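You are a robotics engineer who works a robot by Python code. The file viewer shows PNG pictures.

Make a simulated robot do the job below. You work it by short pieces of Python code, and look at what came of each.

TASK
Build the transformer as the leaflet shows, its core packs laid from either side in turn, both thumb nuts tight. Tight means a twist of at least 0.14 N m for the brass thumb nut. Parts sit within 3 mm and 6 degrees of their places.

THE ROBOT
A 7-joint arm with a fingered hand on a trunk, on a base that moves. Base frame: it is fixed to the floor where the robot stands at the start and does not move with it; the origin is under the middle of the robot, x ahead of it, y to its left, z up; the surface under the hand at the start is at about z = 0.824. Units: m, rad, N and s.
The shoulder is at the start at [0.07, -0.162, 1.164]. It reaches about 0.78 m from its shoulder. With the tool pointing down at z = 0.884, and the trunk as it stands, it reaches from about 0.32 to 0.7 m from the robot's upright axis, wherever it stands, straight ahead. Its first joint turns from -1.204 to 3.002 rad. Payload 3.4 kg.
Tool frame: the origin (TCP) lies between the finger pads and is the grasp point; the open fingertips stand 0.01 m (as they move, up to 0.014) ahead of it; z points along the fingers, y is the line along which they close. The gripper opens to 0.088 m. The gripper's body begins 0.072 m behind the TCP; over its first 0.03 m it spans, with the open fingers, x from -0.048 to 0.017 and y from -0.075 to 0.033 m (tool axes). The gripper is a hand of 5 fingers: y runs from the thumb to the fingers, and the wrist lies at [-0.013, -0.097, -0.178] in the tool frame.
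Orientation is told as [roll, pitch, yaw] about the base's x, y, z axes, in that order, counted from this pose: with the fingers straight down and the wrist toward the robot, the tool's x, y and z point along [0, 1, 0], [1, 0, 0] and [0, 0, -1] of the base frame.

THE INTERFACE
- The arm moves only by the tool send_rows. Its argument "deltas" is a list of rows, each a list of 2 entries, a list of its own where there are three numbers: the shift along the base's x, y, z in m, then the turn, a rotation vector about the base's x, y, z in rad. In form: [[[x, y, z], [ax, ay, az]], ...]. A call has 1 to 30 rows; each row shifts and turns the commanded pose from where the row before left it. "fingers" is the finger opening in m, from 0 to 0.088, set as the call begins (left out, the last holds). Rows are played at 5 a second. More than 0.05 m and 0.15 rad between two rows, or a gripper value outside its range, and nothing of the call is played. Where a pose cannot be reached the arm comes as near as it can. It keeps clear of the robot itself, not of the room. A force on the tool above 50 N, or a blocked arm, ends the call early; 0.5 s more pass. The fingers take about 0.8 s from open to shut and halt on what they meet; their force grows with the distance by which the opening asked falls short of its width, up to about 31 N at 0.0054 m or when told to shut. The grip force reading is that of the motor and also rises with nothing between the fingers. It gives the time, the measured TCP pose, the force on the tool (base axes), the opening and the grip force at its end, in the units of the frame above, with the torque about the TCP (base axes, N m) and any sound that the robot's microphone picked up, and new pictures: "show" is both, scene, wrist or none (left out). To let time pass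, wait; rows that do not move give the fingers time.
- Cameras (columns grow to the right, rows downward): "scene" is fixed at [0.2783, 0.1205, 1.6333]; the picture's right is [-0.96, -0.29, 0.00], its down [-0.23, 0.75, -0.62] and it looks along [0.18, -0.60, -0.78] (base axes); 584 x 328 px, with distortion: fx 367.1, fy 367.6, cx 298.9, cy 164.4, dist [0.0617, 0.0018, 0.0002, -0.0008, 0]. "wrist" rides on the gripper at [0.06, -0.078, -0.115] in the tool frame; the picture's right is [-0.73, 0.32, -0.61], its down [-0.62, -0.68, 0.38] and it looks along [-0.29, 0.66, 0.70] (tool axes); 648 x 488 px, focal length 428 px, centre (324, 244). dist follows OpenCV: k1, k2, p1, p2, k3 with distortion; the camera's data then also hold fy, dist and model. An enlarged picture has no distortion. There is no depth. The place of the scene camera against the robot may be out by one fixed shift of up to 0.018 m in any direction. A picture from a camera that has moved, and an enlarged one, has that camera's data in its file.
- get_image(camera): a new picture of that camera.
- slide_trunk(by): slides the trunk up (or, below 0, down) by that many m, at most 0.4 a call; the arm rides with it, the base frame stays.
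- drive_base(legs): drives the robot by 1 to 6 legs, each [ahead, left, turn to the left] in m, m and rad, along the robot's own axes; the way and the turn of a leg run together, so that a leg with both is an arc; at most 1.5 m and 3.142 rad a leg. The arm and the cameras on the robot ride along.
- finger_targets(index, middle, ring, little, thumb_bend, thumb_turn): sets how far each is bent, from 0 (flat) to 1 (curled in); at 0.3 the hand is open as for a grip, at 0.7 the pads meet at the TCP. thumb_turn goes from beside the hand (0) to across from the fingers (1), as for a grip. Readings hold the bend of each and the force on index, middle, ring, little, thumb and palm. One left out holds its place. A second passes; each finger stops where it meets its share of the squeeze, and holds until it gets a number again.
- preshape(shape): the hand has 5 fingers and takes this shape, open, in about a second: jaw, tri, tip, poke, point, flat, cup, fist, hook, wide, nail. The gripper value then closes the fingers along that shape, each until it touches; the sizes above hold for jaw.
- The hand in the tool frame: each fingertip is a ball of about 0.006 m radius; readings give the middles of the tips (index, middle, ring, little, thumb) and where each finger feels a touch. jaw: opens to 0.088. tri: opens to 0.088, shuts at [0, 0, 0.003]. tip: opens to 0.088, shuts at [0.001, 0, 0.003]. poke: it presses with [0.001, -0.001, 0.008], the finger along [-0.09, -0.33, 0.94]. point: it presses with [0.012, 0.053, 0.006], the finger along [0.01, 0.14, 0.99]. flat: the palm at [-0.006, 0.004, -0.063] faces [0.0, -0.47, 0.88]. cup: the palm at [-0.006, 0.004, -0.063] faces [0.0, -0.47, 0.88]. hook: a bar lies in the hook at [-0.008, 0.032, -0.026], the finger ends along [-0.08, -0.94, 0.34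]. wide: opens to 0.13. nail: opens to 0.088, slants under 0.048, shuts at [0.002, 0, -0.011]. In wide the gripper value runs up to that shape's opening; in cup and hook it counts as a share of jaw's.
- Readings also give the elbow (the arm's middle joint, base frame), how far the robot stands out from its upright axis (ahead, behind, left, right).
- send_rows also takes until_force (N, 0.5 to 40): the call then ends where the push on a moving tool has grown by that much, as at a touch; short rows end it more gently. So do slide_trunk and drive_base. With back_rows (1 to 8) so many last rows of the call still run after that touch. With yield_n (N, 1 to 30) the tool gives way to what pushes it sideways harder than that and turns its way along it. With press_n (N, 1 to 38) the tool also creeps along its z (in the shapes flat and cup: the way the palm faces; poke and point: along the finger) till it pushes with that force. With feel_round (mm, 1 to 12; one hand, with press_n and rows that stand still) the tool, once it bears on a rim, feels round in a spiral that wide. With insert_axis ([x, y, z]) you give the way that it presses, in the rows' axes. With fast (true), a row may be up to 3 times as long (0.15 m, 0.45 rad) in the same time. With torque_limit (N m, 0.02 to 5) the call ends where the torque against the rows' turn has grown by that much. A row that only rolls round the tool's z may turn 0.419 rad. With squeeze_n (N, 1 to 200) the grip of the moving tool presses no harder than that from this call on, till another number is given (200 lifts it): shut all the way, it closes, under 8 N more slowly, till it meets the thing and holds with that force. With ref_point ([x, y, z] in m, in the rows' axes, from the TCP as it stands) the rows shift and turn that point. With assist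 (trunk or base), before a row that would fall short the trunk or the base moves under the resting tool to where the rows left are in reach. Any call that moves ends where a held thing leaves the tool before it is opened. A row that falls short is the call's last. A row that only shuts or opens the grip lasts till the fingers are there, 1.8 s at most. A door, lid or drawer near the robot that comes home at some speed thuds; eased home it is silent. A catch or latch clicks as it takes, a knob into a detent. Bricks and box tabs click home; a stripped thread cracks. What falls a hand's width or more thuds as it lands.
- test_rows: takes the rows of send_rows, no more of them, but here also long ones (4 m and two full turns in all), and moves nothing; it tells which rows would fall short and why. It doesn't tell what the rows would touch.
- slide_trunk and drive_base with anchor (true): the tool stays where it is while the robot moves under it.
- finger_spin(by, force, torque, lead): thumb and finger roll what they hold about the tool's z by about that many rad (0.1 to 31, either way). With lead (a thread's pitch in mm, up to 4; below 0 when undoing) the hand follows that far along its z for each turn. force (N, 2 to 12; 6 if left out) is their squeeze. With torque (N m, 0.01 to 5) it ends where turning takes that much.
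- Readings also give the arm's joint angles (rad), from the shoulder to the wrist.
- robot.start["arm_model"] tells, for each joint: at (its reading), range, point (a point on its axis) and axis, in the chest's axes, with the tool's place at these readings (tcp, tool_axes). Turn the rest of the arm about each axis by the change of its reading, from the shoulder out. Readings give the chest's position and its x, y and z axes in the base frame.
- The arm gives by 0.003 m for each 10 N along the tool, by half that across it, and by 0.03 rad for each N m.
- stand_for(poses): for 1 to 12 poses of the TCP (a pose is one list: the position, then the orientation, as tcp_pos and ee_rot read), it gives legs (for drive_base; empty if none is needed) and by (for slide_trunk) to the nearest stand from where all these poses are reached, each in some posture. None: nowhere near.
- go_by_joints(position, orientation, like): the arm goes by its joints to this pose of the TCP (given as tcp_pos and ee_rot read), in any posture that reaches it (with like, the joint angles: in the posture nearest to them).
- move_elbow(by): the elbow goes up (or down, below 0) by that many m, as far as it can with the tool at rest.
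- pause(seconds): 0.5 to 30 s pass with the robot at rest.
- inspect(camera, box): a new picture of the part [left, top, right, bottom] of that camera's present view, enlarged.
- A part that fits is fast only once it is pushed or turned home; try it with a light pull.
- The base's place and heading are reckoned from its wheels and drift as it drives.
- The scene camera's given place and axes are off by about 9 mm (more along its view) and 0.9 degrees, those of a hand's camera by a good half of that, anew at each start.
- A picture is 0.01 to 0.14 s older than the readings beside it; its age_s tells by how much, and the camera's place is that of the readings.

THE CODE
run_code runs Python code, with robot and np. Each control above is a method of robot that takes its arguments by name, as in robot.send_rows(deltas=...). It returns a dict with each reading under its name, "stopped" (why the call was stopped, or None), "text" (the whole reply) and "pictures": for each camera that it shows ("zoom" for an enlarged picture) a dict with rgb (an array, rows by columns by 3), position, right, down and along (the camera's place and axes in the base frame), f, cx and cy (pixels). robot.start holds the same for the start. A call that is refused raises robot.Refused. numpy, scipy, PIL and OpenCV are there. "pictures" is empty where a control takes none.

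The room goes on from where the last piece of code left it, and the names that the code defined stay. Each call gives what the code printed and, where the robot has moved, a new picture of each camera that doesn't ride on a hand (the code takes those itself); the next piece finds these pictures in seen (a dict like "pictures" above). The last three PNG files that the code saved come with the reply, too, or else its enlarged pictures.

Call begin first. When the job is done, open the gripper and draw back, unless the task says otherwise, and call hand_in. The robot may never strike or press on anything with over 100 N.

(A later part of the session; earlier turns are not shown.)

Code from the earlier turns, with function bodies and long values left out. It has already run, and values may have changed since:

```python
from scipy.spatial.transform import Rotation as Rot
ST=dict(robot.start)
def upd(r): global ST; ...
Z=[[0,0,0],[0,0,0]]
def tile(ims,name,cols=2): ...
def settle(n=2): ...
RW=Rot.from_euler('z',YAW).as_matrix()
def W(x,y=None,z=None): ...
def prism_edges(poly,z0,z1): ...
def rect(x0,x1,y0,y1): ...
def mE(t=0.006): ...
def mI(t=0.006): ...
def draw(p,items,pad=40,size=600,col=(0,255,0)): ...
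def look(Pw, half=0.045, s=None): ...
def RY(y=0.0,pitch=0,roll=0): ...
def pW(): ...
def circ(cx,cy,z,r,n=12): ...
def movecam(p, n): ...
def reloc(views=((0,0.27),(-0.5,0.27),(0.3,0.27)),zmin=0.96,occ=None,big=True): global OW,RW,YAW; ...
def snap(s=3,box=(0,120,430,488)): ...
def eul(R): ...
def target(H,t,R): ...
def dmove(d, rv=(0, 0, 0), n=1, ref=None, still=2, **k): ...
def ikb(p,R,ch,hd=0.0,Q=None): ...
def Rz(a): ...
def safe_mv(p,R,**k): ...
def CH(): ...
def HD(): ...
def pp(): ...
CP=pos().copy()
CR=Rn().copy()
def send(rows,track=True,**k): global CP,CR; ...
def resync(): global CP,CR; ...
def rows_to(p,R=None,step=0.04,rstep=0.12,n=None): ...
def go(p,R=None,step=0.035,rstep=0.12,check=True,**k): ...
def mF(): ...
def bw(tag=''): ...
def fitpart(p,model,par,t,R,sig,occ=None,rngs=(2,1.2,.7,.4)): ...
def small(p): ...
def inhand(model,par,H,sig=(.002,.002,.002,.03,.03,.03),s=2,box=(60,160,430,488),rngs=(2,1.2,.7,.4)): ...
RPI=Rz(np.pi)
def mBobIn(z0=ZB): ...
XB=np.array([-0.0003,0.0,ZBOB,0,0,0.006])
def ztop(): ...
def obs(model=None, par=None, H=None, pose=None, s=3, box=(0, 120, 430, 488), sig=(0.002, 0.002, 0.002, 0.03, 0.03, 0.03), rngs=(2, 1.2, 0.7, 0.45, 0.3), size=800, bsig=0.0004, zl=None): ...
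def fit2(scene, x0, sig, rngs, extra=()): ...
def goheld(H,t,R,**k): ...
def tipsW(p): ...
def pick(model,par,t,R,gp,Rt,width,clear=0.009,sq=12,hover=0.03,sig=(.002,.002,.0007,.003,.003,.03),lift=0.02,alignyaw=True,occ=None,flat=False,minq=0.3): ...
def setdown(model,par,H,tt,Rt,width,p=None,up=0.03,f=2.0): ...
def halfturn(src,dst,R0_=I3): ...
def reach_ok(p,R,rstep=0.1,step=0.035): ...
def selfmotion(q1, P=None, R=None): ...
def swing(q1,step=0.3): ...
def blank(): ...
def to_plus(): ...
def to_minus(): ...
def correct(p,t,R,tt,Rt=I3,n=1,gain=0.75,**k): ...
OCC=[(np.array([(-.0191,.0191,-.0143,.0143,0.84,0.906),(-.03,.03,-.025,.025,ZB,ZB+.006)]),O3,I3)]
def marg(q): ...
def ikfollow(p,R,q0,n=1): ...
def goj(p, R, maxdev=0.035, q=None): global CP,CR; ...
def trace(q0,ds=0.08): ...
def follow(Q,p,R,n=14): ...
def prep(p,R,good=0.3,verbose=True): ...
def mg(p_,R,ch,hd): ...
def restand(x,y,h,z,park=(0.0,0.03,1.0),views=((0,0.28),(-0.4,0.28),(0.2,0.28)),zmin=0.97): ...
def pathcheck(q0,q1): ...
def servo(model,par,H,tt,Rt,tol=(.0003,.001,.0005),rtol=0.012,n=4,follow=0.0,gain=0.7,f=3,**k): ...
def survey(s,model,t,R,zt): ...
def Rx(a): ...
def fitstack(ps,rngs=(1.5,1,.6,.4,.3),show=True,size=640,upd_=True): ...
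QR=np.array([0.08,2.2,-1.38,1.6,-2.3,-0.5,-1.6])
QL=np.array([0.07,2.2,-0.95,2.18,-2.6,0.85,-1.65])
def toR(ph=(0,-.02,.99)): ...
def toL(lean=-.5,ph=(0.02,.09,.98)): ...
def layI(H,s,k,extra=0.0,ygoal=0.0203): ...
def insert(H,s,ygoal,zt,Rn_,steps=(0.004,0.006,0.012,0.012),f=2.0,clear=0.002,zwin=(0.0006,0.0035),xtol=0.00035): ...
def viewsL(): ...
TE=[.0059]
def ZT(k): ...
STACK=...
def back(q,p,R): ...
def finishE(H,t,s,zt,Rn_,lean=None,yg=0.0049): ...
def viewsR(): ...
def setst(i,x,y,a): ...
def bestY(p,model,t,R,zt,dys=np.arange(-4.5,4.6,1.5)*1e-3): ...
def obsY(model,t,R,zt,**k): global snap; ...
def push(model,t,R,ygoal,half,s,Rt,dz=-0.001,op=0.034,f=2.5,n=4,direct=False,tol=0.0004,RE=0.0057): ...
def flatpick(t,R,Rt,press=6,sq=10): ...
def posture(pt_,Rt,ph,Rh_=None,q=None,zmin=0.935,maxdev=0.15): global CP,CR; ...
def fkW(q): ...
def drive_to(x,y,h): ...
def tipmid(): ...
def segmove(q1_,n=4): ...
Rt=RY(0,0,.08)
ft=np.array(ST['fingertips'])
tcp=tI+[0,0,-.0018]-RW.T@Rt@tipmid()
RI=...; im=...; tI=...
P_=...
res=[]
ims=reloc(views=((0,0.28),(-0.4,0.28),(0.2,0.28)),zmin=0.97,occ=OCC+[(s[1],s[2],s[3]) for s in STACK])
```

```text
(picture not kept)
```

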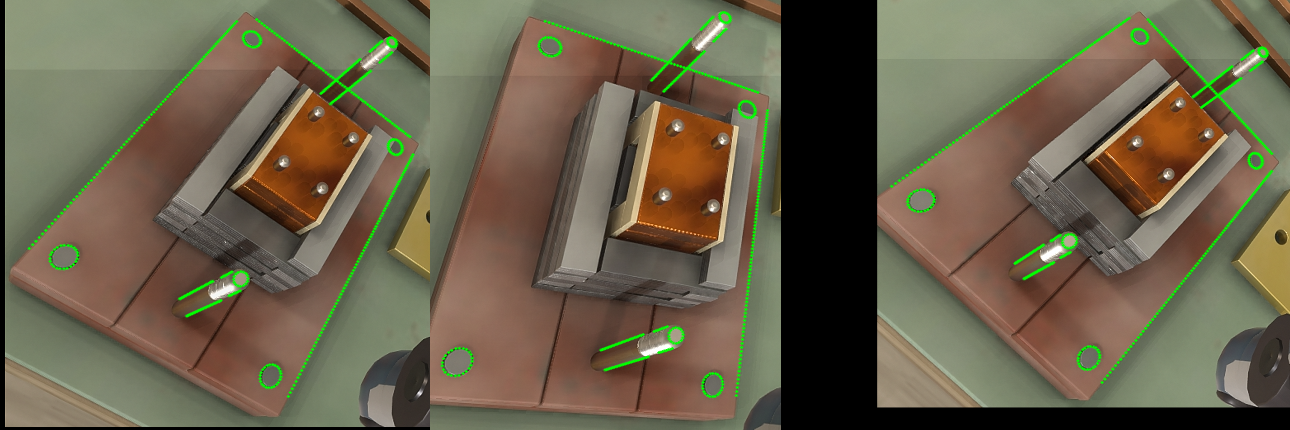

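```python
blank()
Rt=RY(0,0,-.3)
go([0,.05,.96],Rt); print(ST['joint angles']); print(prep([0,.035,.883],Rt))
s6=STACK.pop(10)
try:
    t,R,im=push(mI,s6[2],s6[3],0.0203,.005,+1,Rt,dz=-0.0008,tol=0.0004,n=2)
    s6=(s6[0],s6[1],np.array([t[0],t[1],ZT(6)]),R)
finally: STACK.insert(10,s6)
tile([im],'a.png')
```

```text
[-0.129, 2.337, -0.901, 1.812, -2.393, 0.133, -1.658]
prep: now 0.32 best 0.32 k 0 [-0.08  2.05 -0.89  1.72 -2.54  0.27 -1.7 ]
0.3220397474618051
cam [0.6 0.  0.6] bob [-0.6 -0.2] -0.007 [(36, 62), (0, 0), (40, 48)] part [ -0.37  21.92 884.67] [-0.0006 -0.0001 -0.0001]
   tips z [-0.8, 0.0] gap 4.7 need 1.6
cam [ 0.2 -0.1  0.2] bob [-0.6 -0.2] -0.007 [(50, 65), (0, 0), (53, 60)] part [  0.62  20.22 884.62] [-0.0005 -0.0001  0.0127]
   tips z [-1.1, -0.3] gap 0.4 need -0.1
at 1164 s; pictures: scene, z.png, a.png
```

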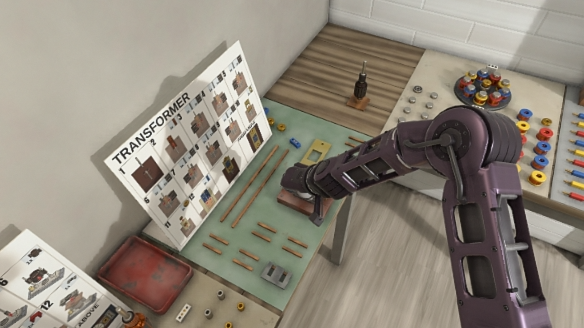

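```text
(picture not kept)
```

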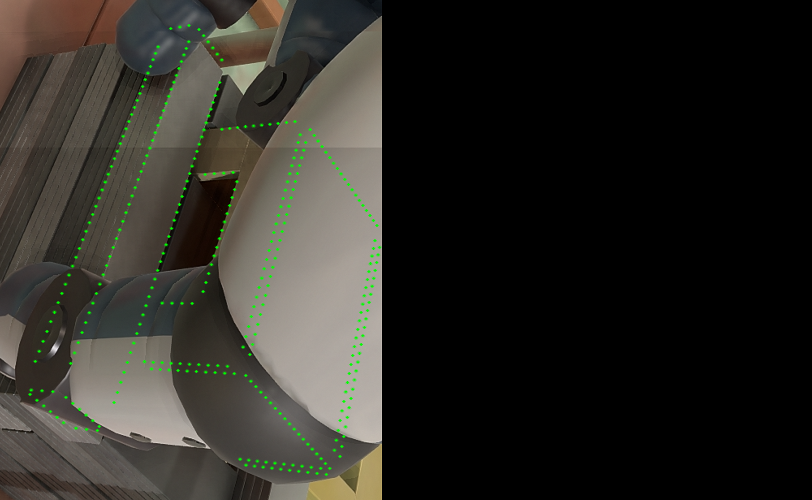

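```python
blank()
setst(10,-.0008,.0202,0.005)
go([0,.06,.94],RY(0,0,-.5),step=0.02); p1=snap(3,(0,160,430,488)); pz=look([0,.014,.887],0.022)
go([-.01,.01,.965],RY(-.1,0,-.1)); p2=snap(3,(0,160,430,488))
ims=fitstack([p1,p2],rngs=(1.2,.8,.5,.3),size=640)
tile(ims+[np.asarray(pz['rgb']).astype(np.uint8)],'a.png',3)
```

```text
bobbin [ -0.8   0.2 840.6   0.2   0.9  -9. ] thickness 5.78
E [ -0.3   4.2 854.9] -3.14 [(82, 103), (82, 103)]
I [ -0.  -19.9 854.9] -0.002 [(5, 8), (7, 7)]
E [ -0.4  -4.9 860.9] -0.02 [(24, 44), (35, 44)]
I [ -0.   19.1 860.9] -0.002 [(59, 76), (46, 76)]
I [ -0.6 -20.3 866.8] -0.004 [(2, 9), (9, 9)]
E [ -0.    3.8 866.8] -3.134 [(77, 93), (73, 92)]
I [ -0.2  18.5 872.7] 0.014 [(27, 46), (33, 46)]
E [ -0.6  -4.9 872.7] -0.025 [(22, 39), (26, 40)]
I [ -1.4 -20.2 878.6] -0.008 [(5, 6), (14, 14)]
E [ -0.2   4.9 878.6] 3.14 [(64, 96), (62, 91)]
I [ -1.1  20.  884.6] 0.012 [(103, 111), (60, 111)]
E [ -0.5  -5.1 884.6] -0.006 [(40, 78), (81, 94)]
I [  0.2 -20.4 890.5] -0.019 [(11, 18), (59, 61)]
at 1167 s; pictures: scene, z.png, a.png
```

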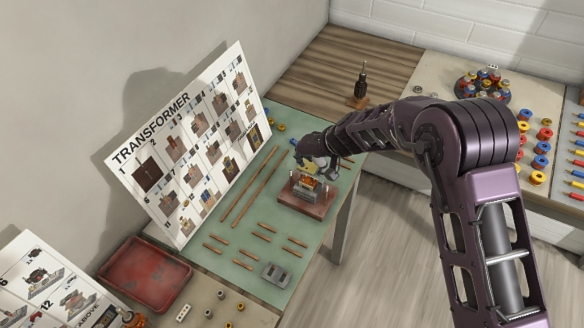

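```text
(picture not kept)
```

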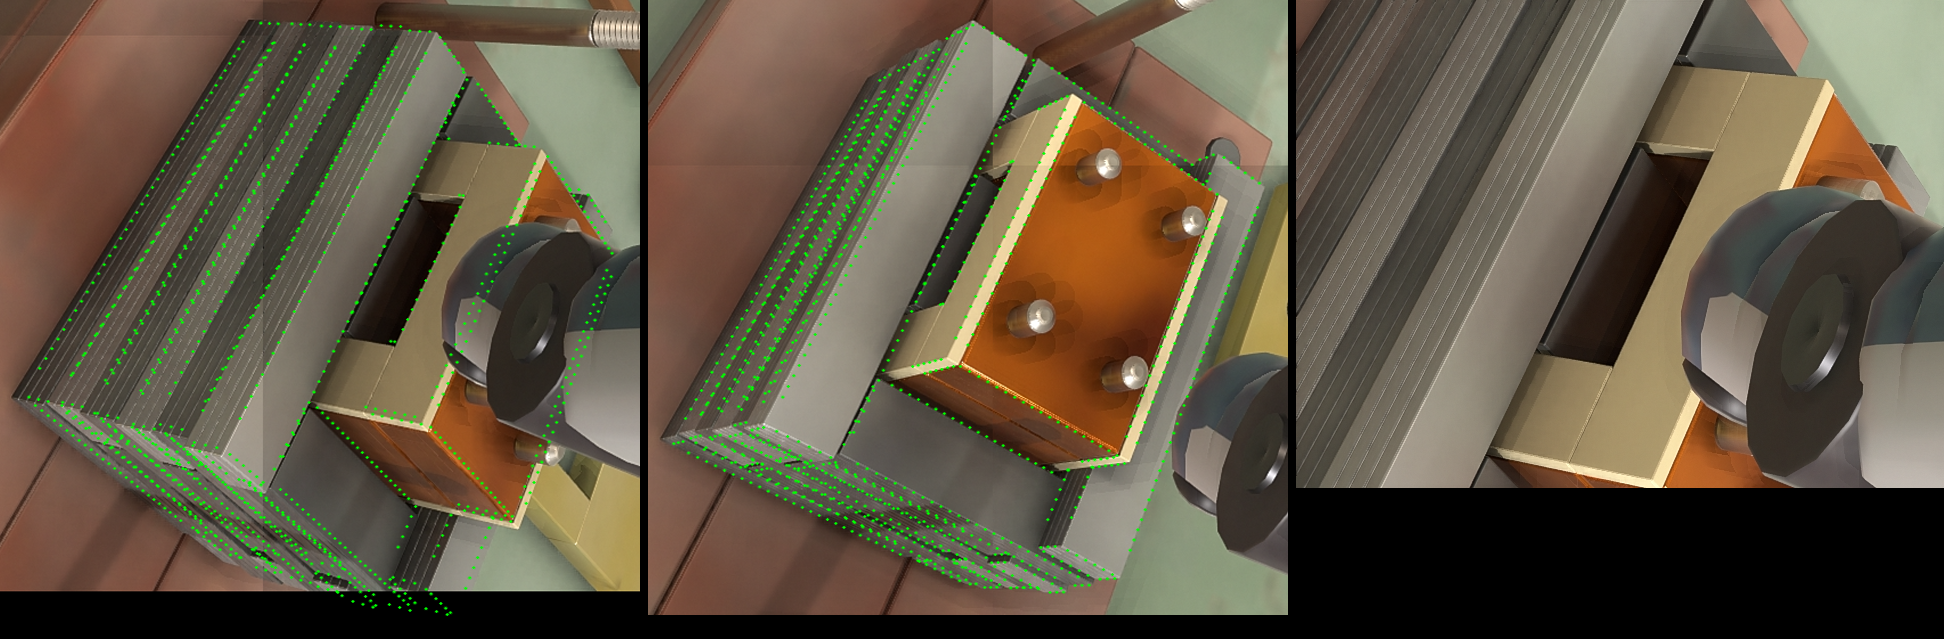

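```python
blank()
for i,(x,y,a) in enumerate([(-.3,5.8,-3.139),(-.1,-19.6,-.004),(-.4,-4.8,-.011),(-.1,20.3,-.009),(-.9,-19.9,-.005),(-.1,5.5,-3.134),(-.3,20.4,.008),(-.7,-5.,-.008),(-1.5,-20.1,-.005),(-.4,4.9,3.136)]): setst(i,x/1000,y/1000,a)
XB[[0,1,5]]=[-.0006,-.0002,-.007]
go([0,.06,.94],RY(0,0,-.3),step=0.02)
c,xb,im=obs(zl=ZT(6),rngs=(4,3,2,1.2,.7,.45,.3),size=600)
Rt=RY(0,0,-.15)
go([-.03,.2,.94],Rt); print(ST['joint angles']); print(prep([-.0345,.225,.84],Rt))
p,t,R,H,im2=pick(mE,TE,[-.0345,.2203,.8372],RPI,[0,-.005,-.0025],Rt,0.06,sq=12,sig=(.003,.003,.0007,.003,.003,.05))
tile([im,small(p),im2],'a.png',3)
```

```text
cam [ 0.8  0.1 -0.1] bob [-0.62 -0.16] -0.008 [(99, 139), (57, 75)] 
[-0.009, 2.211, -0.609, 2.208, -2.334, 0.6, -1.592]
prep: now 0.24 best 0.3 k -21 [ 1.01  1.66 -1.5   2.17 -2.56  1.01 -1.82]
   joints [1.077, 1.815, -1.22, 2.204, -2.189, 1.115, -2.142] elbow [0.1111, -0.2781, 1.1629]
0.29954612841536
seen [-33.7 218.8 837.3] [-0.0007  0.0026 -3.1359] [(210, 246)]
off [-0.5  1.7 -3.9] [(183, 246)]
off [ 0.5 -0.1 -0.6] [(163, 246)]
off [-0.4 -0.7  1. ] [(153, 246)]
off [-0.2 -0.3 -0.2] [(160, 246)]
shut W [-34.3 225.5 836.2] [-0.148 -0.001  0.006] F [-0.  0.  0.] w 0.0549 g 11.7  touch: [[0.0007, 0.03, 0.0028], -, -, -, [0.0003, -0.0298, 0.0034]]
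lifted W [-32.8 226.1 856.4] [-0.148 -0.001  0.006] F [-0.   0.2 -1.1] w 0.0549 g 11.7  touch: [[0.0005, 0.0296, 0.003], -, -, -, [0.0004, -0.0295, 0.0032]]
[0.0004, 0.0335, 0.0045] [0.0, -0.0343, 0.0029]
in hand [-6.   0.4  1.1] at [-33.  219.2 857. ] [-0.0406  0.0027 -3.1285] [(146, 246)]
at 1185 s; pictures: scene, z.png
```

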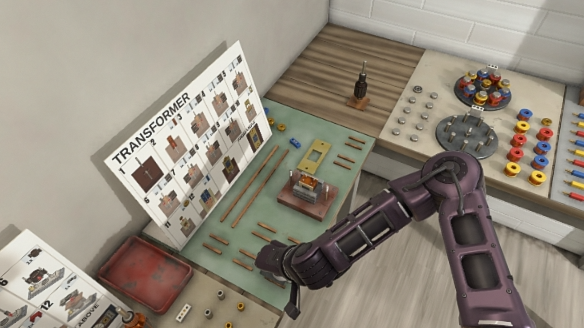

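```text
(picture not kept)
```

```python
blank()
goheld(H,[-.03,.21,.905],RPI,step=0.02)
goheld(H,[0,.08,.905],RPI,step=0.02); print(ST['joint angles'])
tp,Rt=target(H,[0,.016,ZT(7)],RPI); print(prep(tp,RW@Rt))
goheld(H,[0,.05,ZT(7)+.005],RPI,step=0.01)
p,t,R,H,xb,im=servo(mE,TE,H,[0,.0385,ZT(7)+.0015],RPI,tol=(.0005,.001,.0007),rtol=.012,n=3,follow=1,zl=ZT(6)); bw(); print(ST['joint angles'])
tile([small(p),im],'b.png')
```

```text
[0.976, 1.881, -1.33, 1.84, -2.075, 0.74, -2.456]
prep: now 0.28 best 0.31 k 2 [ 0.81  1.9  -1.34  1.62 -1.85  0.49 -2.69]
0.31243892276427143
cam [ 0.1  0.4 -0.5] bob [-0.58 -0.33] -0.007 [(1, 1), (9, 9), (146, 150)] part [  0.61  51.86 895.18] [-0.0191 -0.0033  3.1352]
cam [ 0.2  0.3 -0.1] bob [-0.6 -0.2] -0.007 [(23, 45), (0, 0), (146, 151)] part [ -2.45  38.69 894.01] [-0.0072  0.0024  3.1343]
cam [ 0.2 -0.5  0.1] bob [-0.66 -0.22] -0.007 [(31, 39), (1, 3), (146, 151)] part [ -0.14  37.86 892.99] [ 0.0021 -0.0007 -3.1406]
cam [0.5 0.7 0.4] bob [-0.63 -0.21] -0.007 [(31, 40), (1, 1), (146, 151)] part [ -0.62  38.32 892.17] [ 0.0016 -0.0003 -3.1408]
 W [ -1.3  43.5 891.5] [-0.212 -0.     0.004] F [-0.2 -0.  -0.5] w 0.0545 g 12.0  touch: [[0.0012, 0.0304, 0.0027], -, -, -, [0.0015, -0.0305, 0.0029]]
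[0.935, 1.894, -1.386, 1.721, -2.014, 0.6, -2.571]
at 1193 s; pictures: scene, z.png, b.png
```

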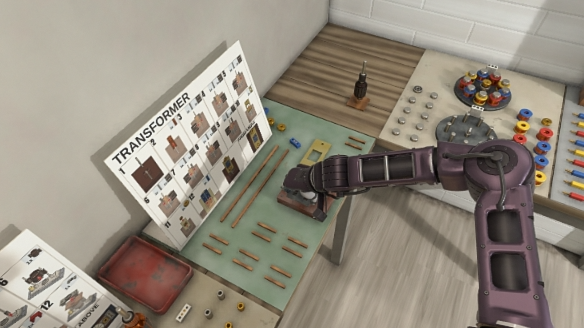

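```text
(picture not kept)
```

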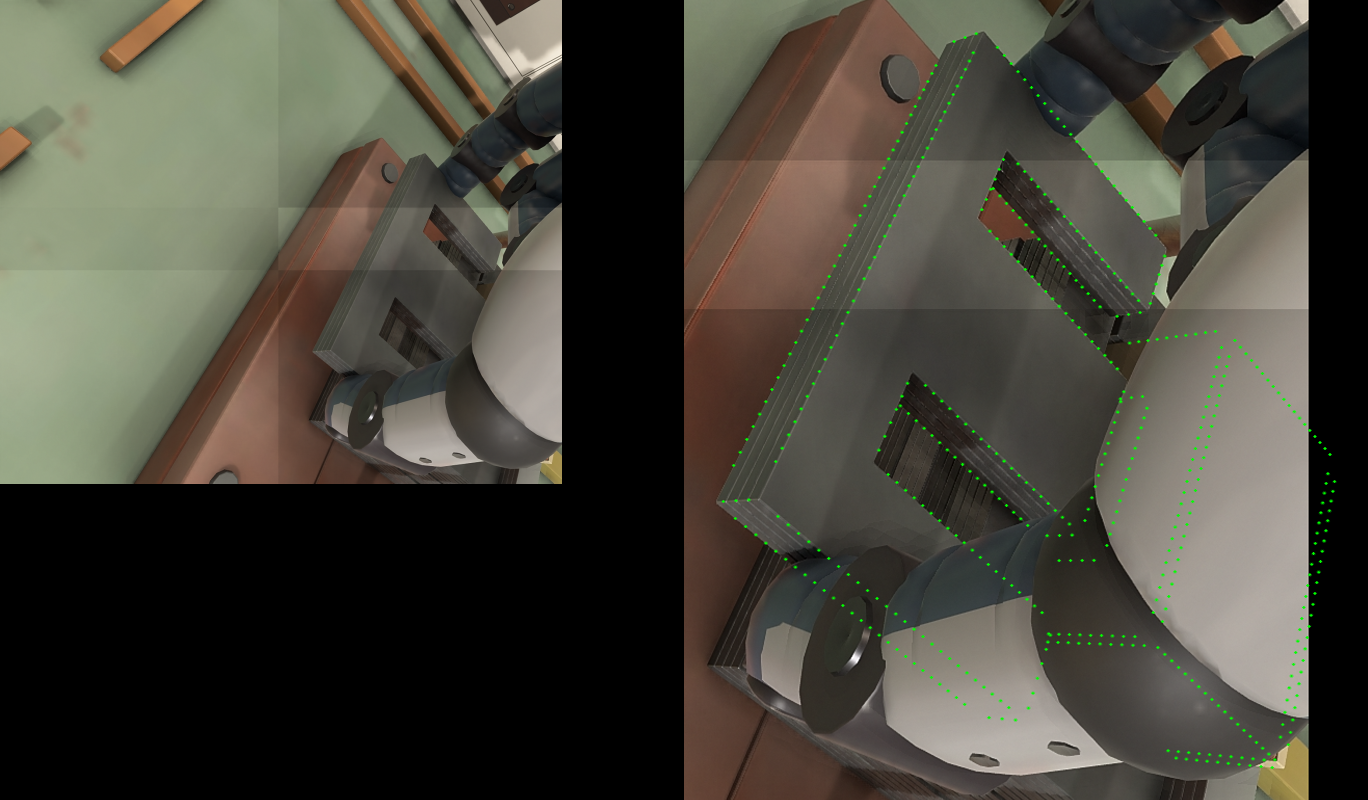

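```python
blank()
ok,(p,t,R,H,xb,im)=insert(H,+1,.016,ZT(7),RPI,steps=(0.003,0.003,0.003,0.005,0.006,0.006),clear=0.0008,zwin=(0.0001,0.0015),f=1.5); print(ok); bw()
tile([small(p),im],'a.png')
```

```text
cam [0.5 0.7 0.4] bob [-0.62 -0.21] -0.007 [(31, 40), (1, 1), (145, 151)] part [ -0.62  38.32 892.17] [ 0.0016 -0.0004 -3.1408]
cam [0.4 0.6 0.4] bob [-0.56 -0.18] -0.007 [(33, 41), (1, 1), (143, 148)] part [ -0.57  37.59 892.51] [ 0.0138 -0.0076 -3.1151]
cam [-0.6 -0.1 -0.4] bob [-0.6 -0.2] -0.007 [(30, 42), (0, 0), (145, 151)] part [ -1.12  37.59 891.62] [ 0.0067 -0.0028 -3.1256]
cam [ 0.5  0.3 -0.5] bob [-0.6 -0.2] -0.007 [(37, 49), (0, 0), (144, 151)] part [ -1.11  34.05 892.05] [-0.0001  0.0007 -3.1397]
cam [ 0.1 -0.2  0.7] bob [-0.6 -0.2] -0.007 [(34, 46), (0, 0), (145, 151)] part [ -0.18  33.88 891.07] [-0.0008  0.0002 -3.139 ]
cam [-0.3 -0.6  0.1] bob [-0.6 -0.2] -0.007 [(38, 47), (0, 0), (149, 155)] part [ -0.89  34.82 890.57] [ 0.0184  0.0031 -3.1364]
cam [ 0.1 -0.3  0.7] bob [-0.6 -0.2] -0.007 [(37, 51), (0, 0), (141, 146)] part [ -0.75  32.05 890.57] [ 0.0003  0.0008 -3.1381]
cam [-0.2 -0.8  0.2] bob [-0.6 -0.2] -0.007 [(46, 61), (0, 0), (149, 152)] part [ -0.5   29.23 890.84] [-0.0171  0.0009 -3.1389]
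cam [ 0.7  0.4 -0.2] bob [-0.68 -0.23] -0.002 [(58, 78), (8, 8), (136, 147)] part [ -0.48  23.52 891.65] [-0.0133 -0.0021  3.1401]
cam [0.2 0.  0.1] bob [-0.69 -0.42] 0.001 [(58, 77), (24, 24), (122, 129)] part [ -1.04  16.87 892.13] [-0.027  -0.0044 -3.1366]
True
 W [ -1.5  22.5 891.6] [-0.212 -0.     0.004] F [-0.  -0.  -1.7] w 0.054 g 11.9  touch: [[0.0013, 0.0296, 0.0034], -, -, -, [-0.0001, -0.0306, 0.0032]]
at 1202 s; pictures: scene, z.png, a.png
```

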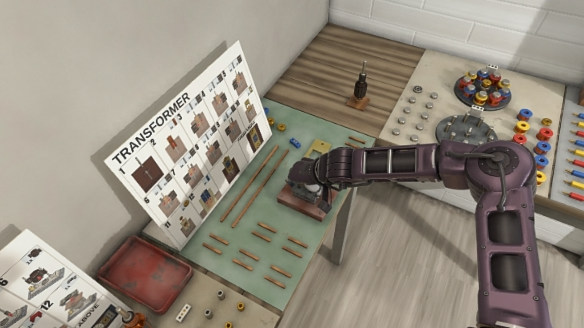

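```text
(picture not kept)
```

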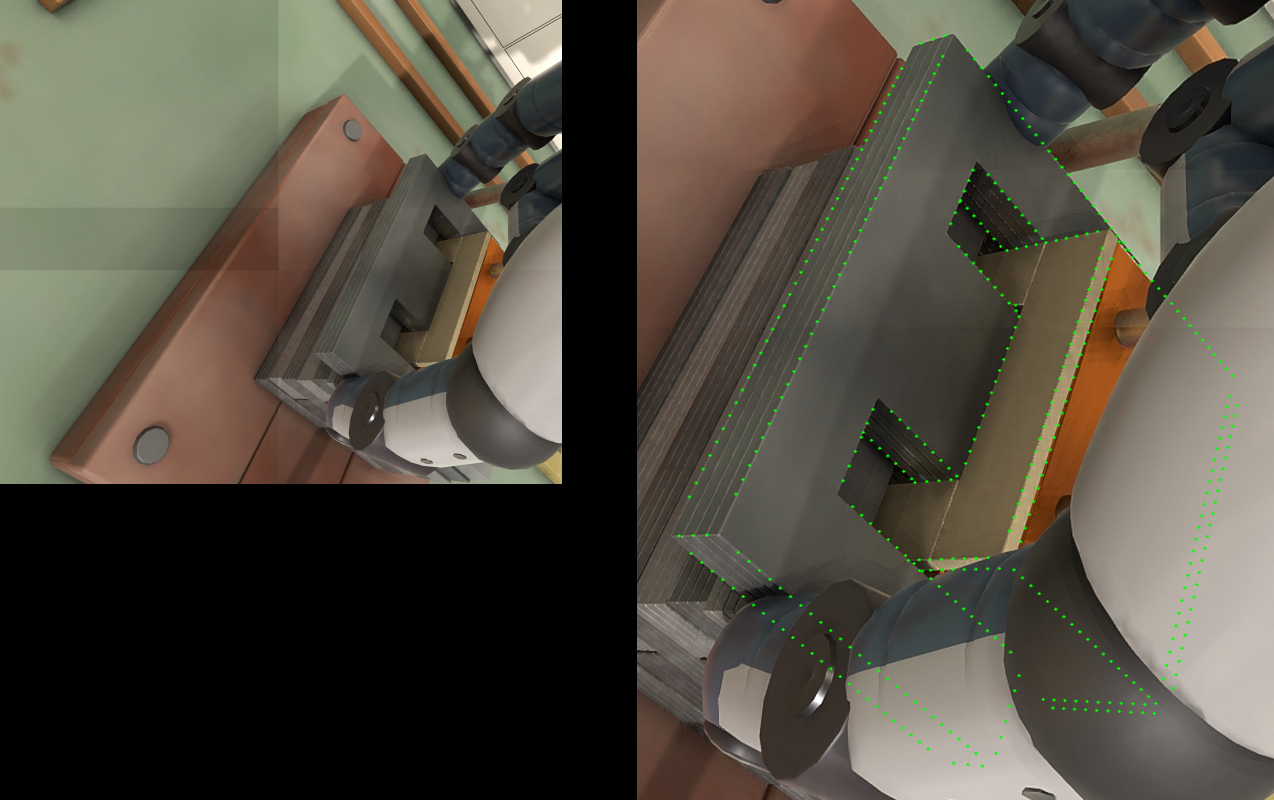

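```python
blank()
XB[[0,1,5]]=[-.0007,-.0004,0.0]
t,R,im=finishE(H,t,+1,ZT(7),RPI,yg=0.0053); bw()
STACK.append((*mE(*TE),np.array([t[0],t[1],ZT(7)]),R))
go([-.01,.03,.965],RY(-.1,0,-.1)); p2=snap(3,(0,160,430,488))
go([-.015,-.03,.965],RY(0)); p3=snap(3,(0,120,430,488))
ims=fitstack([p2,p3],rngs=(1.2,.8,.5,.3),size=720,upd_=False)
tile([im]+ims,'a.png',3)
```

```text
down W [ -0.9  22.9 889.8] [-0.212 -0.     0.004] F [-0.2  0.4 -0.2] w 0.054 g 12.3  touch: [[0.0013, 0.03, 0.0032], -, -, -, [-0.0001, -0.0302, 0.0028]]
cam [-0.3 -0.3  0.3] bob [-0.7  -0.34] -0.0 [(34, 43), (8, 8), (70, 76)] part [ -0.65  17.12 890.73] [ 0.0002 -0.0005 -3.1323]
   tips z [-0.6, 1.1] gap 3.1 need 11.8
cam [ 0.3 -0.6 -0.3] bob [-0.7 -0.4] -0.0 [(46, 61), (0, 0), (77, 81)] part [ -0.09   6.9  890.59] [ 0.0003  0.     -3.1249]
   tips z [-1.8, -0.1] gap -0.2 need 1.6
cam [ 0.7 -0.3  0.1] bob [-0.7 -0.4] 0.0 [(51, 66), (0, 0), (76, 83)] part [ -0.53   5.21 890.95] [ 0.0002 -0.0009 -3.1232]
   tips z [-0.9, 0.7] gap -0.3 need -0.1
 W [ -1.3  49.1 913.9] [-0.212  0.    -0.003] F [0.2 0.5 0.2] w 0.034 g 0.1 
UNREACH [-0.015 -0.03   0.965] would fall short: row 1, 2 (row 1: joint 7 at its end (1 is at the shoulder); short by 0.007 m and 0.017 rad; another posture of the arm reaches the last pose; with assist the robot looks for a place from which the rows are in reach)
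Traceback (most recent call last):
  File "code181", line 7, in <module>
    go([-.015,-.03,.965],RY(0)); p3=snap(3,(0,120,430,488))
    ~~^^^^^^^^^^^^^^^^^^^^^^^^^
  File "code52", line 25, in go
    if 'every row' not in s: print('UNREACH',np.round(p,3),s); raise RuntimeError('unreachable')
                                                               ^^^^^^^^^^^^^^^^^^^^^^^^^^^^^^^^^
RuntimeError: unreachable
at 1214 s; pictures: scene, z.png
```

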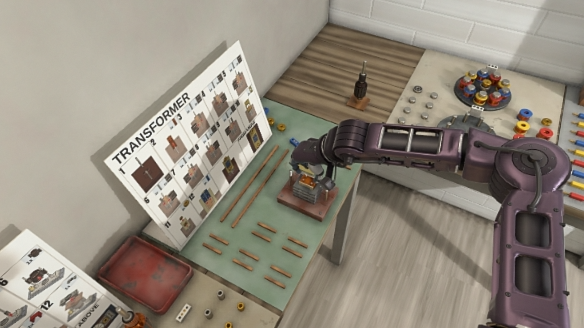

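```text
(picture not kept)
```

```python
blank()
go([-.01,.03,1.0],RY(-.1,0,-.1))
q,m=ikfollow(W(-.015,-.01,.99),RY(0),QR,n=2); print(np.round(q,2),m,np.round(pathcheck(np.array(ST['joint angles']),q),3))
assert pathcheck(np.array(ST['joint angles']),q)[0]>0.95
assert segmove(q,4)
send([Z]*3,fingers=0.07)
go([-.015,-.0,.965],RY(0)); p2=snap(3,(0,160,430,488))
go([-.005,-.07,.955],RY(0,0,.1)); p3=snap(3,(0,100,430,488))
ims=fitstack([p2,p3],rngs=(1.0,.7,.5,.3),size=800,upd_=False)
tile(ims,'a.png',2)
```

```text
[-0.23  2.31 -1.16  1.42 -2.34 -0.58 -1.5 ] 0.2601540789629033 [0.98  0.182 0.071 1.201]
0.25 [ 0.002 -0.028  1.001] [0.695, 2.103, -1.14, 1.63, -1.831, 0.499, -2.464] None 0.02
0.5 [ 0.011 -0.054  1.01 ] [0.36, 2.183, -1.145, 1.559, -2.007, 0.12, -2.117] None 0.04
0.75 [ 0.011 -0.041  1.006] [0.096, 2.241, -1.159, 1.503, -2.138, -0.211, -1.864] None 0.04
1.0 [-0.015 -0.009  0.988] [-0.239, 2.325, -1.166, 1.433, -2.32, -0.586, -1.511] None 0.02
bobbin [ -0.2  -0.2 839.1  -0.1   0.6   0.8] thickness 5.79
E [ -0.2   5.5 854.9] -3.14 [(60, 104), (30, 35)]
I [  0.1 -19.9 854.9] -0.004 [(6, 8), (9, 9)]
E [ -0.3  -4.8 860.9] -0.018 [(34, 44), (34, 44)]
I [ -0.2  20.5 860.9] 0.002 [(54, 72), (5, 6)]
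I [ -0.8 -20.4 866.8] -0.011 [(9, 14), (73, 76)]
E [ -0.    5.5 866.8] -3.128 [(64, 91), (19, 26)]
I [ -0.2  20.3 872.8] 0.008 [(66, 76), (5, 6)]
E [ -0.6  -5.3 872.8] -0.011 [(33, 40), (97, 102)]
I [ -1.3 -20.3 878.7] -0.011 [(11, 14), (70, 76)]
E [ -0.4   4.8 878.7] 3.127 [(52, 80), (34, 37)]
I [ -1.   20.3 884.6] 0.01 [(66, 76), (4, 6)]
E [ -0.4  -5.1 884.6] 0.001 [(32, 44), (70, 83)]
I [  0.2 -20.3 890.6] -0.011 [(16, 55), (106, 110)]
E [ -0.4   5.3 890.6] -3.127 [(125, 157), (115, 144)]
at 1223 s; pictures: scene, z.png, a.png
```

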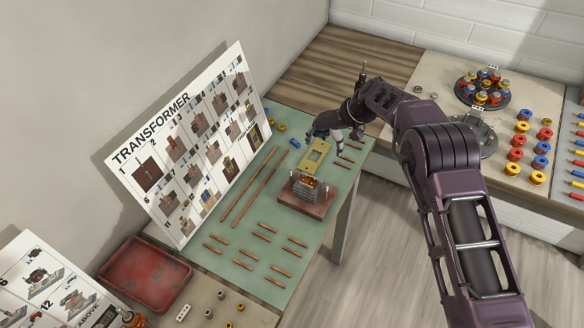

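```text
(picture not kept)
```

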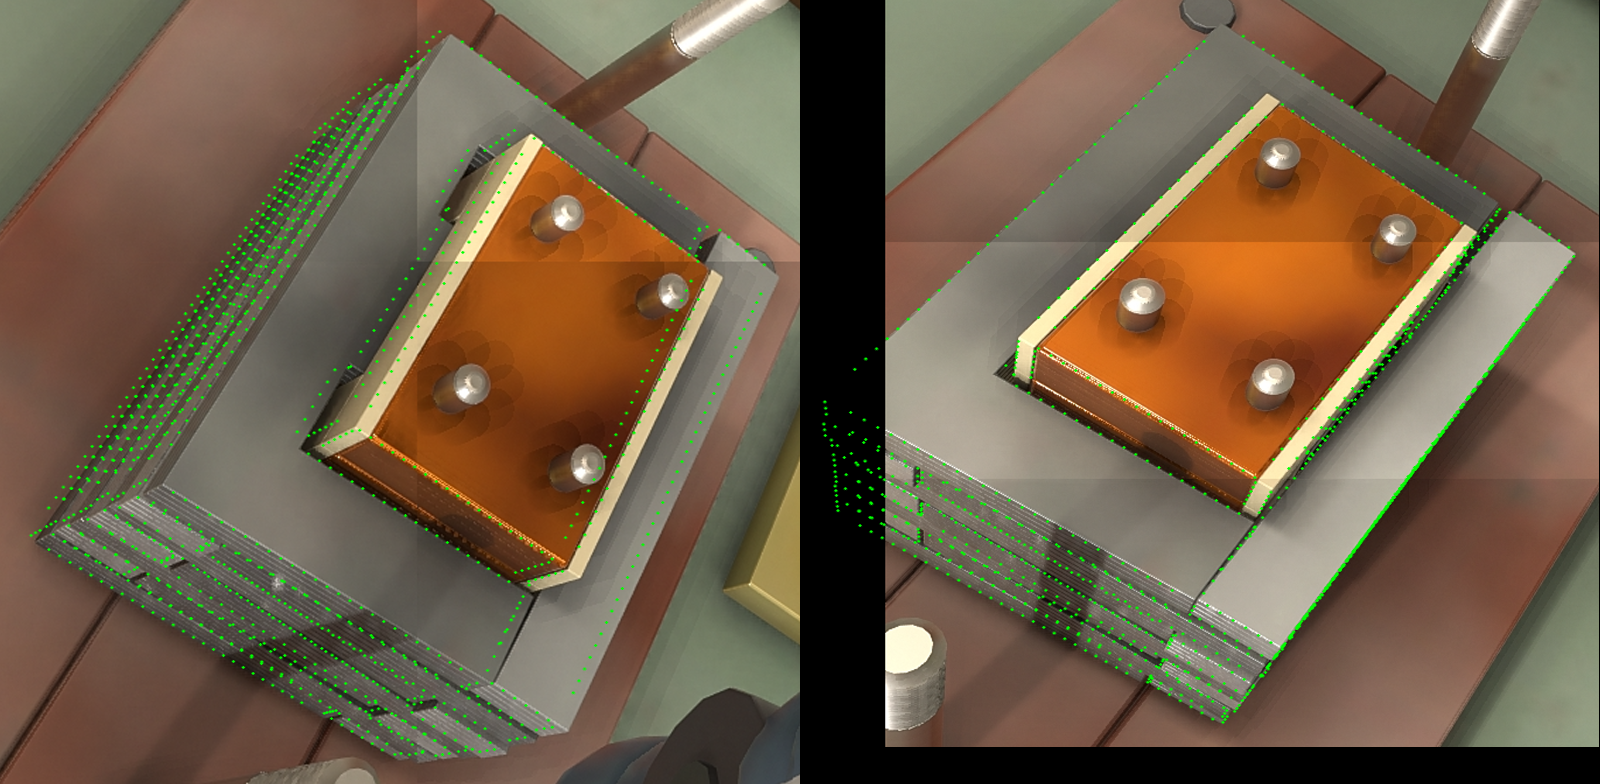

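```python
blank()
setst(13,-.0004,.0053,-3.127); setst(12,.0002,-.0203,-.011)
go([0,-.03,1.0],RY(0))
def chain(P_,ch,h,q0):
    q=np.array(q0,float); out=[]
    for p_,R_ in P_:
        q,m=ikb(W(p_),R_,ch,h,Q=q[None]); out.append((q,m))
    return out
res=[]
for sgn in (-1,1):
  P_=[((.045,-.129,.835),RY(0)),((.045,-.129,.94),RY(0)),((.02,-.07,.94),RY(sgn*.8)),((0,0,.94),RY(sgn*1.57)),((0,0,.90),RY(sgn*1.57))]
  for x in (-0.08,-0.04,0.0):
    for y in (-0.05,0.03,0.1,0.17):
      for h in (0.0,0.35):
        for z in (1.1,1.17,1.24):
          o=chain(P_,np.array([x,y,z]),h,QR); res.append((round(float(min(m for q,m in o)),2),sgn,x,y,h,z,[round(float(m),2) for q,m in o],np.round(o[0][0],2).tolist(),np.round(o[-1][0],2).tolist()))
for r_ in sorted(res,reverse=True)[:14]: print(r_)
```

```text
(0.35, -1, 0.0, 0.03, 0.35, 1.17, [0.62, 0.48, 0.48, 0.35, 0.41], [0.1, 1.79, -1.37, 1.25, -2.24, -0.32, -1.87], [-0.45, 2.16, -0.53, 1.94, -1.77, 0.99, -0.47])
(0.35, -1, -0.04, 0.03, 0.35, 1.17, [0.48, 0.5, 0.49, 0.35, 0.4], [-0.43, 1.76, -0.85, 1.1, -2.38, -0.35, -1.65], [-0.59, 2.16, -0.37, 1.78, -1.66, 1.01, -0.59])
(0.29, 1, -0.04, -0.05, 0.35, 1.17, [0.61, 0.41, 0.38, 0.29, 0.3], [0.4, 1.79, -1.35, 1.51, -2.25, 0.06, -1.98], [-0.72, 2.2, -0.68, 1.47, -2.56, -1.01, -2.54])
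(0.28, 1, 0.0, -0.05, 0.35, 1.17, [0.55, 0.39, 0.36, 0.28, 0.3], [0.92, 1.88, -1.81, 1.64, -2.31, 0.13, -2.06], [-0.58, 2.2, -0.82, 1.63, -2.56, -0.94, -2.64])
(0.28, 1, -0.08, -0.05, 0.35, 1.17, [0.62, 0.41, 0.41, 0.28, 0.28], [-0.43, 1.81, -0.64, 1.37, -2.24, -0.04, -1.82], [-0.86, 2.2, -0.53, 1.28, -2.58, -1.09, -2.43])
(0.27, -1, 0.0, -0.05, 0.35, 1.17, [0.55, 0.39, 0.35, 0.27, 0.32], [0.92, 1.88, -1.81, 1.64, -2.31, 0.13, -2.06], [-0.62, 2.25, -0.28, 2.09, -1.72, 1.08, -0.25])
(0.25, -1, -0.04, 0.03, 0.35, 1.1, [0.57, 0.34, 0.27, 0.25, 0.3], [-0.3, 1.96, -1.07, 1.23, -2.3, -0.42, -1.62], [-0.35, 2.26, -0.49, 1.83, -1.54, 1.07, -0.73])
(0.25, -1, -0.08, -0.05, 0.35, 1.17, [0.62, 0.41, 0.51, 0.25, 0.29], [-0.43, 1.81, -0.64, 1.37, -2.24, -0.04, -1.82], [-0.83, 2.28, -0.06, 1.74, -1.53, 1.11, -0.5])
(0.23, -1, 0.0, 0.1, 0.35, 1.17, [0.23, 0.59, 0.45, 0.42, 0.48], [-0.09, 1.58, -1.22, 0.68, -2.64, -0.64, -1.44], [-0.31, 2.07, -0.71, 1.75, -1.76, 0.93, -0.71])
(0.23, -1, 0.0, 0.03, 0.35, 1.1, [0.58, 0.31, 0.27, 0.23, 0.3], [-0.01, 1.99, -1.32, 1.36, -2.25, -0.39, -1.77], [-0.2, 2.27, -0.63, 1.99, -1.63, 1.07, -0.65])
(0.19, 1, 0.0, 0.03, 0.35, 1.24, [0.64, 0.58, 0.43, 0.24, 0.19], [0.28, 1.57, -1.56, 1.04, -2.22, -0.34, -1.93], [-0.96, 1.92, -0.54, 1.15, -2.67, -1.13, -2.61])
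(0.18, 1, -0.04, -0.05, 0.35, 1.1, [0.55, 0.21, 0.24, 0.18, 0.24], [0.05, 2.02, -1.11, 1.62, -2.22, -0.05, -1.83], [-0.52, 2.33, -0.82, 1.53, -2.6, -1.11, -2.46])
(0.18, 1, -0.08, -0.05, 0.35, 1.1, [0.54, 0.23, 0.27, 0.18, 0.24], [-0.32, 2.03, -0.84, 1.48, -2.24, -0.13, -1.67], [-0.65, 2.3, -0.69, 1.34, -2.6, -1.18, -2.36])
(0.18, -1, 0.0, 0.03, 0.35, 1.24, [0.64, 0.58, 0.47, 0.18, 0.39], [0.28, 1.57, -1.56, 1.04, -2.22, -0.34, -1.93], [-0.75, 1.99, -0.29, 1.83, -1.92, 1.03, -0.38])
at 1224 s; pictures: scene, z.png
```

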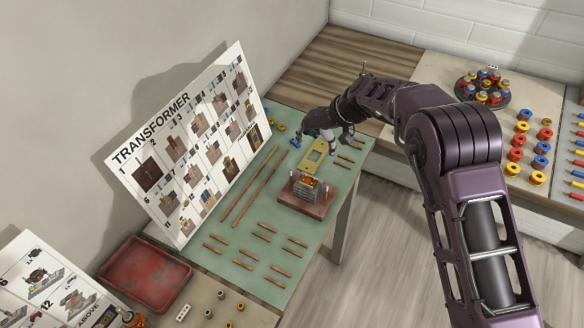

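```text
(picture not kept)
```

```python
blank()
drive_to(-0.01,0.04,0.35)
r=upd(robot.slide_trunk(by=1.17-CH()[2])); resync(); print(CH(),pW())
go([0,-.03,1.0],RY(0)); print(ST['joint angles'])
ims=reloc(views=((0,0.28),(-0.4,0.28),(0.2,0.28)),zmin=0.97,occ=OCC+[(s[1],s[2],s[3]) for s in STACK]); resync(); print(ST['joint angles'],CH())
go([.045,-.129,.95],RY(0)); print(ST['joint angles'])
def testpath(L):
    global CP,CR
    c0,r0=CP.copy(),CR.copy(); rows=[]
    for p_,R_ in L:
        rows+=rows_to(W(p_),R_,0.06,0.25); CP=W(p_); CR=R_
    CP,CR=c0,r0
    return robot.test_rows(deltas=rows)['text'].split('\nfingertips')[0]
print(testpath([((.045,-.129,.835),RY(0)),((.045,-.129,.935),RY(0)),((0,0,.935),RY(-1.57)),((0,0,.898),RY(-1.57))]))
p=snap(2,(0,0,648,488)); tile([small(p)],'a.png')
```

```text
None [-0.0066, 0.046, 0.344] [ 0.089 -0.089  0.999]
[-0.0071  0.0414  1.1685] [ 0.08817542 -0.08826659  1.0386    ]
[0.12, 2.391, -1.255, 1.895, -2.213, -0.18, -1.756]
[-0.01  0.46  1.5 ] [(274, 400), (248, 336), (295, 402)]
[ 0.08 -0.1   0.63] [(270, 401), (235, 338), (297, 403)]
[[-0.2  0.3  0.5 -1.2 -0.3 -0. ]
 [-0.1 -0.2  1.1  1.  -0.1  0.7]
 [ 0.3 -0.1  0.  -1.4 -1.1 -0.7]] [ 0.42255818 -0.37947207  0.        ] -0.18436911260094868
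[0.218, 2.377, -1.381, 1.911, -2.295, -0.314, -1.927] [-0.0084  0.0433  1.168 ]
[-0.108, 2.089, -1.283, 1.332, -2.304, -0.492, -1.625]
every row is in reach
at 1236 s; pictures: scene, z.png, a.png
```

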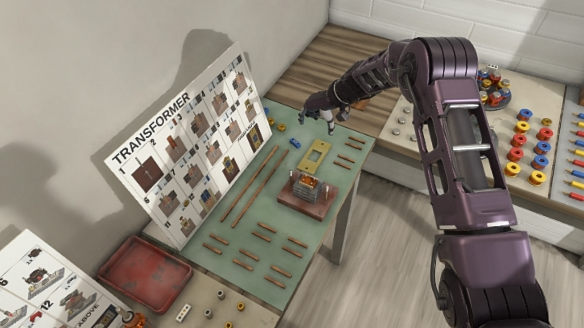

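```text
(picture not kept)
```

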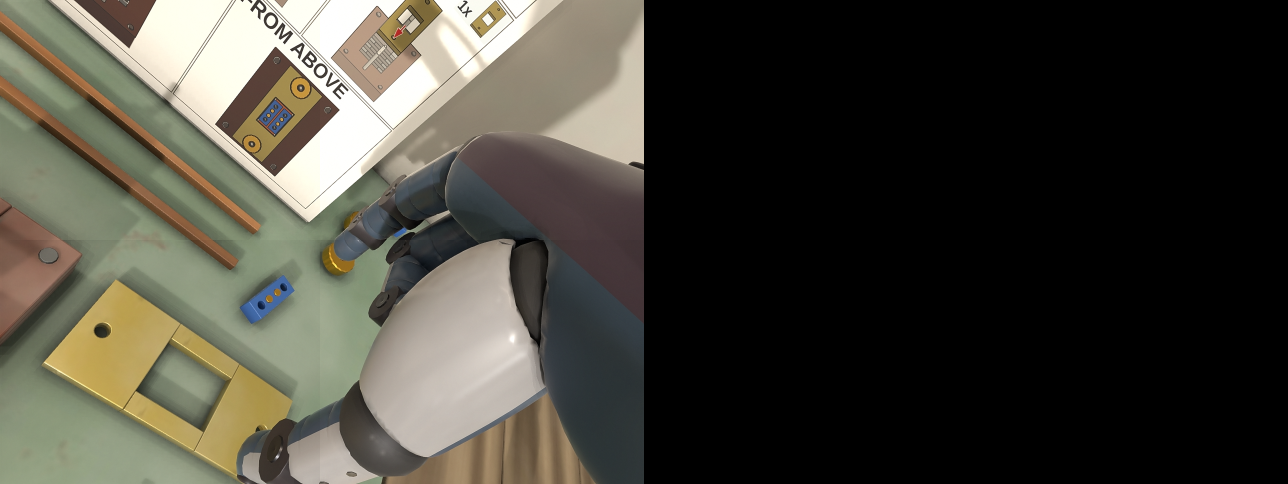

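```python
blank()
def mP(L=.122,Wd=.05,t=.008,a=.040,b=.0305,r=.0038,hx=.05):
    E=prism_edges(rect(-L/2,L/2,-Wd/2,Wd/2),-t,0)+prism_edges(rect(-a/2,a/2,-b/2,b/2),-t,0)+circ(hx,0,0,r,16)+circ(-hx,0,0,r,16)
    B=[(-L/2,-a/2,-Wd/2,Wd/2,-t,0),(a/2,L/2,-Wd/2,Wd/2,-t,0),(-a/2,a/2,b/2,Wd/2,-t,0),(-a/2,a/2,-Wd/2,-b/2,-t,0)]
    return np.array(E),np.array(B)
go([.035,-.16,.91],RY(0)); pa=snap(3,(0,120,430,488))
go([.075,-.17,.90],RY(-.5)); pb=snap(3,(0,120,430,488))
go([.03,-.20,.90],RY(.1)); pc=snap(3,(0,120,430,488))
P0=np.array([.122,.05,.008,.040,.0305,.0038,.05]); ps=[pa,pb,pc]
def sc(x):
    E,B=mP(*(P0+x[6:13])); t_=np.array([.0449,-.129,.8332])+x[:3]; R_=Rot.from_rotvec(x[3:6]).as_matrix()@Rz(np.pi/2)
    return [(movecam(p,x[13+6*i:19+6*i]),E,B,t_,R_) for i,p in enumerate(ps)]
x,q=fit2(sc,np.zeros(13+18),np.r_[.003,.003,.002,.003,.003,.04,.001,.001,.001,.001,.001,.0005,.0001,([.0006]*3+[.0015]*3)*3],(4,3,2,1.2,.7,.4,.3))
print(np.round(x[:6]*1000,1),np.round((P0+x[6:13])*1000,2),q,np.round(x[13:].reshape(3,6)*1000,1))
L=sc(x); tP,RP=L[0][3],L[0][4]; PP=list(P0+x[6:13]); print(np.round(tP*1000,1),eul(RP))
tile([draw(l[0],[l[1:]],size=640,pad=20) for l in L],'a.png',3)
```

```text
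[ 0.2  0.5 -0.4  1.3  1.5 -0.4] [121.64  49.73   7.31  40.59  30.45   3.73  49.96] [(405, 424), (156, 178), (359, 373)] [[-0.4 -0.1 -0.1 -0.5  0.3 -0.7]
 [ 1.1 -0.1 -0.  -0.4 -0.6  0.4]
 [-0.6  0.2  0.2  0.7 -0.   0.5]]
[  45.1 -128.5  832.8] [ 0.0015 -0.0013  1.5704]
at 1242 s; pictures: scene, z.png, a.png
```

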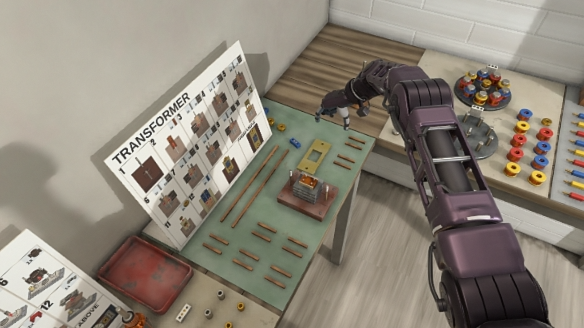

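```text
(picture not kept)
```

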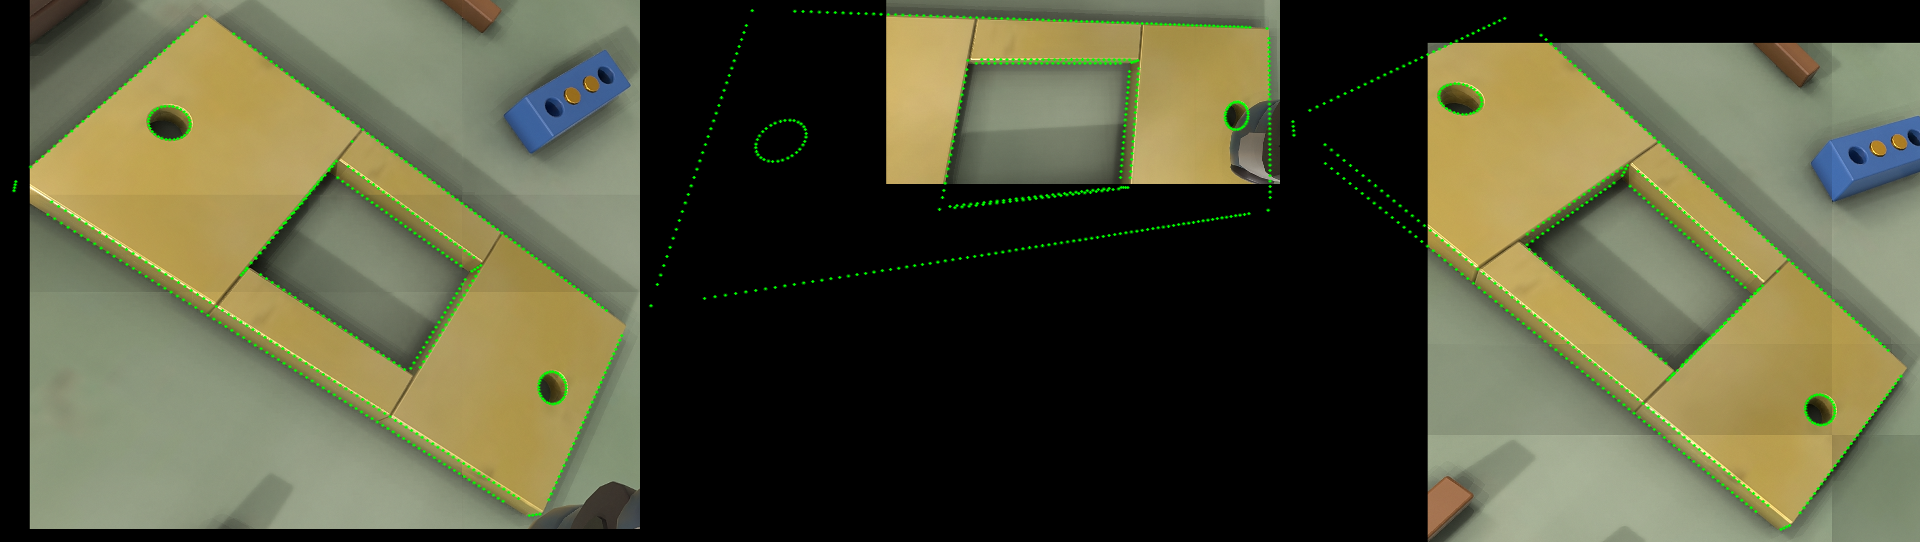

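```python
blank()
PP=[.1217,.0498,.0076,.0406,.0305,.00375,.05]
go([.045,-.129,.89],RY(0))
upd(robot.preshape(shape='tri')); send([Z]*4,fingers=0.059); print(ST['fingertips'],ST['grip_width'])
def trimid():
    ft=np.array(ST['fingertips']); return ((ft[0]+ft[1])/2+ft[4])/2
Rt=RY(0)
go(tP+[0,0,.010]-RW.T@Rt@trimid(),Rt,step=0.012); settle(1)
for k in range(3):
    p=snap(2,(0,120,430,488)); t,R,q,im=fitpart(p,mP,PP,tP,RP,(.002,.002,.0007,.003,.003,.02),rngs=(3,2,1.2,.7,.4))
    d=t-(p['tW']+p['RWt']@trimid()); print(np.round(t*1000,1),eul(R),q,np.round(d*1000,1))
    if np.abs(d[:2]).max()<0.0007: break
    dmove([d[0]*.8,d[1]*.8,0])
r=dmove([0,0,-0.014],n=10,until_force=1.5); settle(2); bw('down')
p=snap(2,(0,120,430,488)); t,R,q,im=fitpart(p,mP,PP,t,R,(.002,.002,.0007,.003,.003,.02))
print([np.round((p['tW']+p['RWt']@np.array(f)-t)*1000,1).tolist() for f in ST['fingertips']],ST['finger forces'])
tile([small(p),im],'a.png')
```

```text
[[0.0072, 0.0358, 0.0038], [-0.0064, 0.0347, 0.0029], [-0.0211, -0.0059, -0.0463], [-0.0312, -0.0069, -0.0516], [0.0001, -0.0363, 0.0032]] 0.06
[  44.5 -129.   832.4] [0.0006 0.0024 1.5699] [(266, 407)] [ -0.2  -0.1 -10.7]
down W [  44.8 -128.6  833.8] [-0.001 -0.001  0.001] F [-0.5  0.3  2.3] w 0.0606 g 0.0  touch: [-, [-0.0104, 0.0357, 0.01], -, -, -]
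[[35.7, 6.9, -2.3], [35.5, -7.6, -2.0], [-6.1, -21.5, 47.8], [-7.1, -31.6, 53.1], [-36.4, -0.4, -1.8]] [0.1, 1.4, 0.0, 0.0, 0.0, 0.0]
at 1251 s; pictures: scene, z.png, a.png
```

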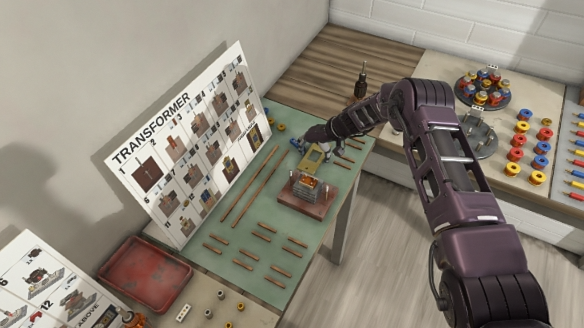

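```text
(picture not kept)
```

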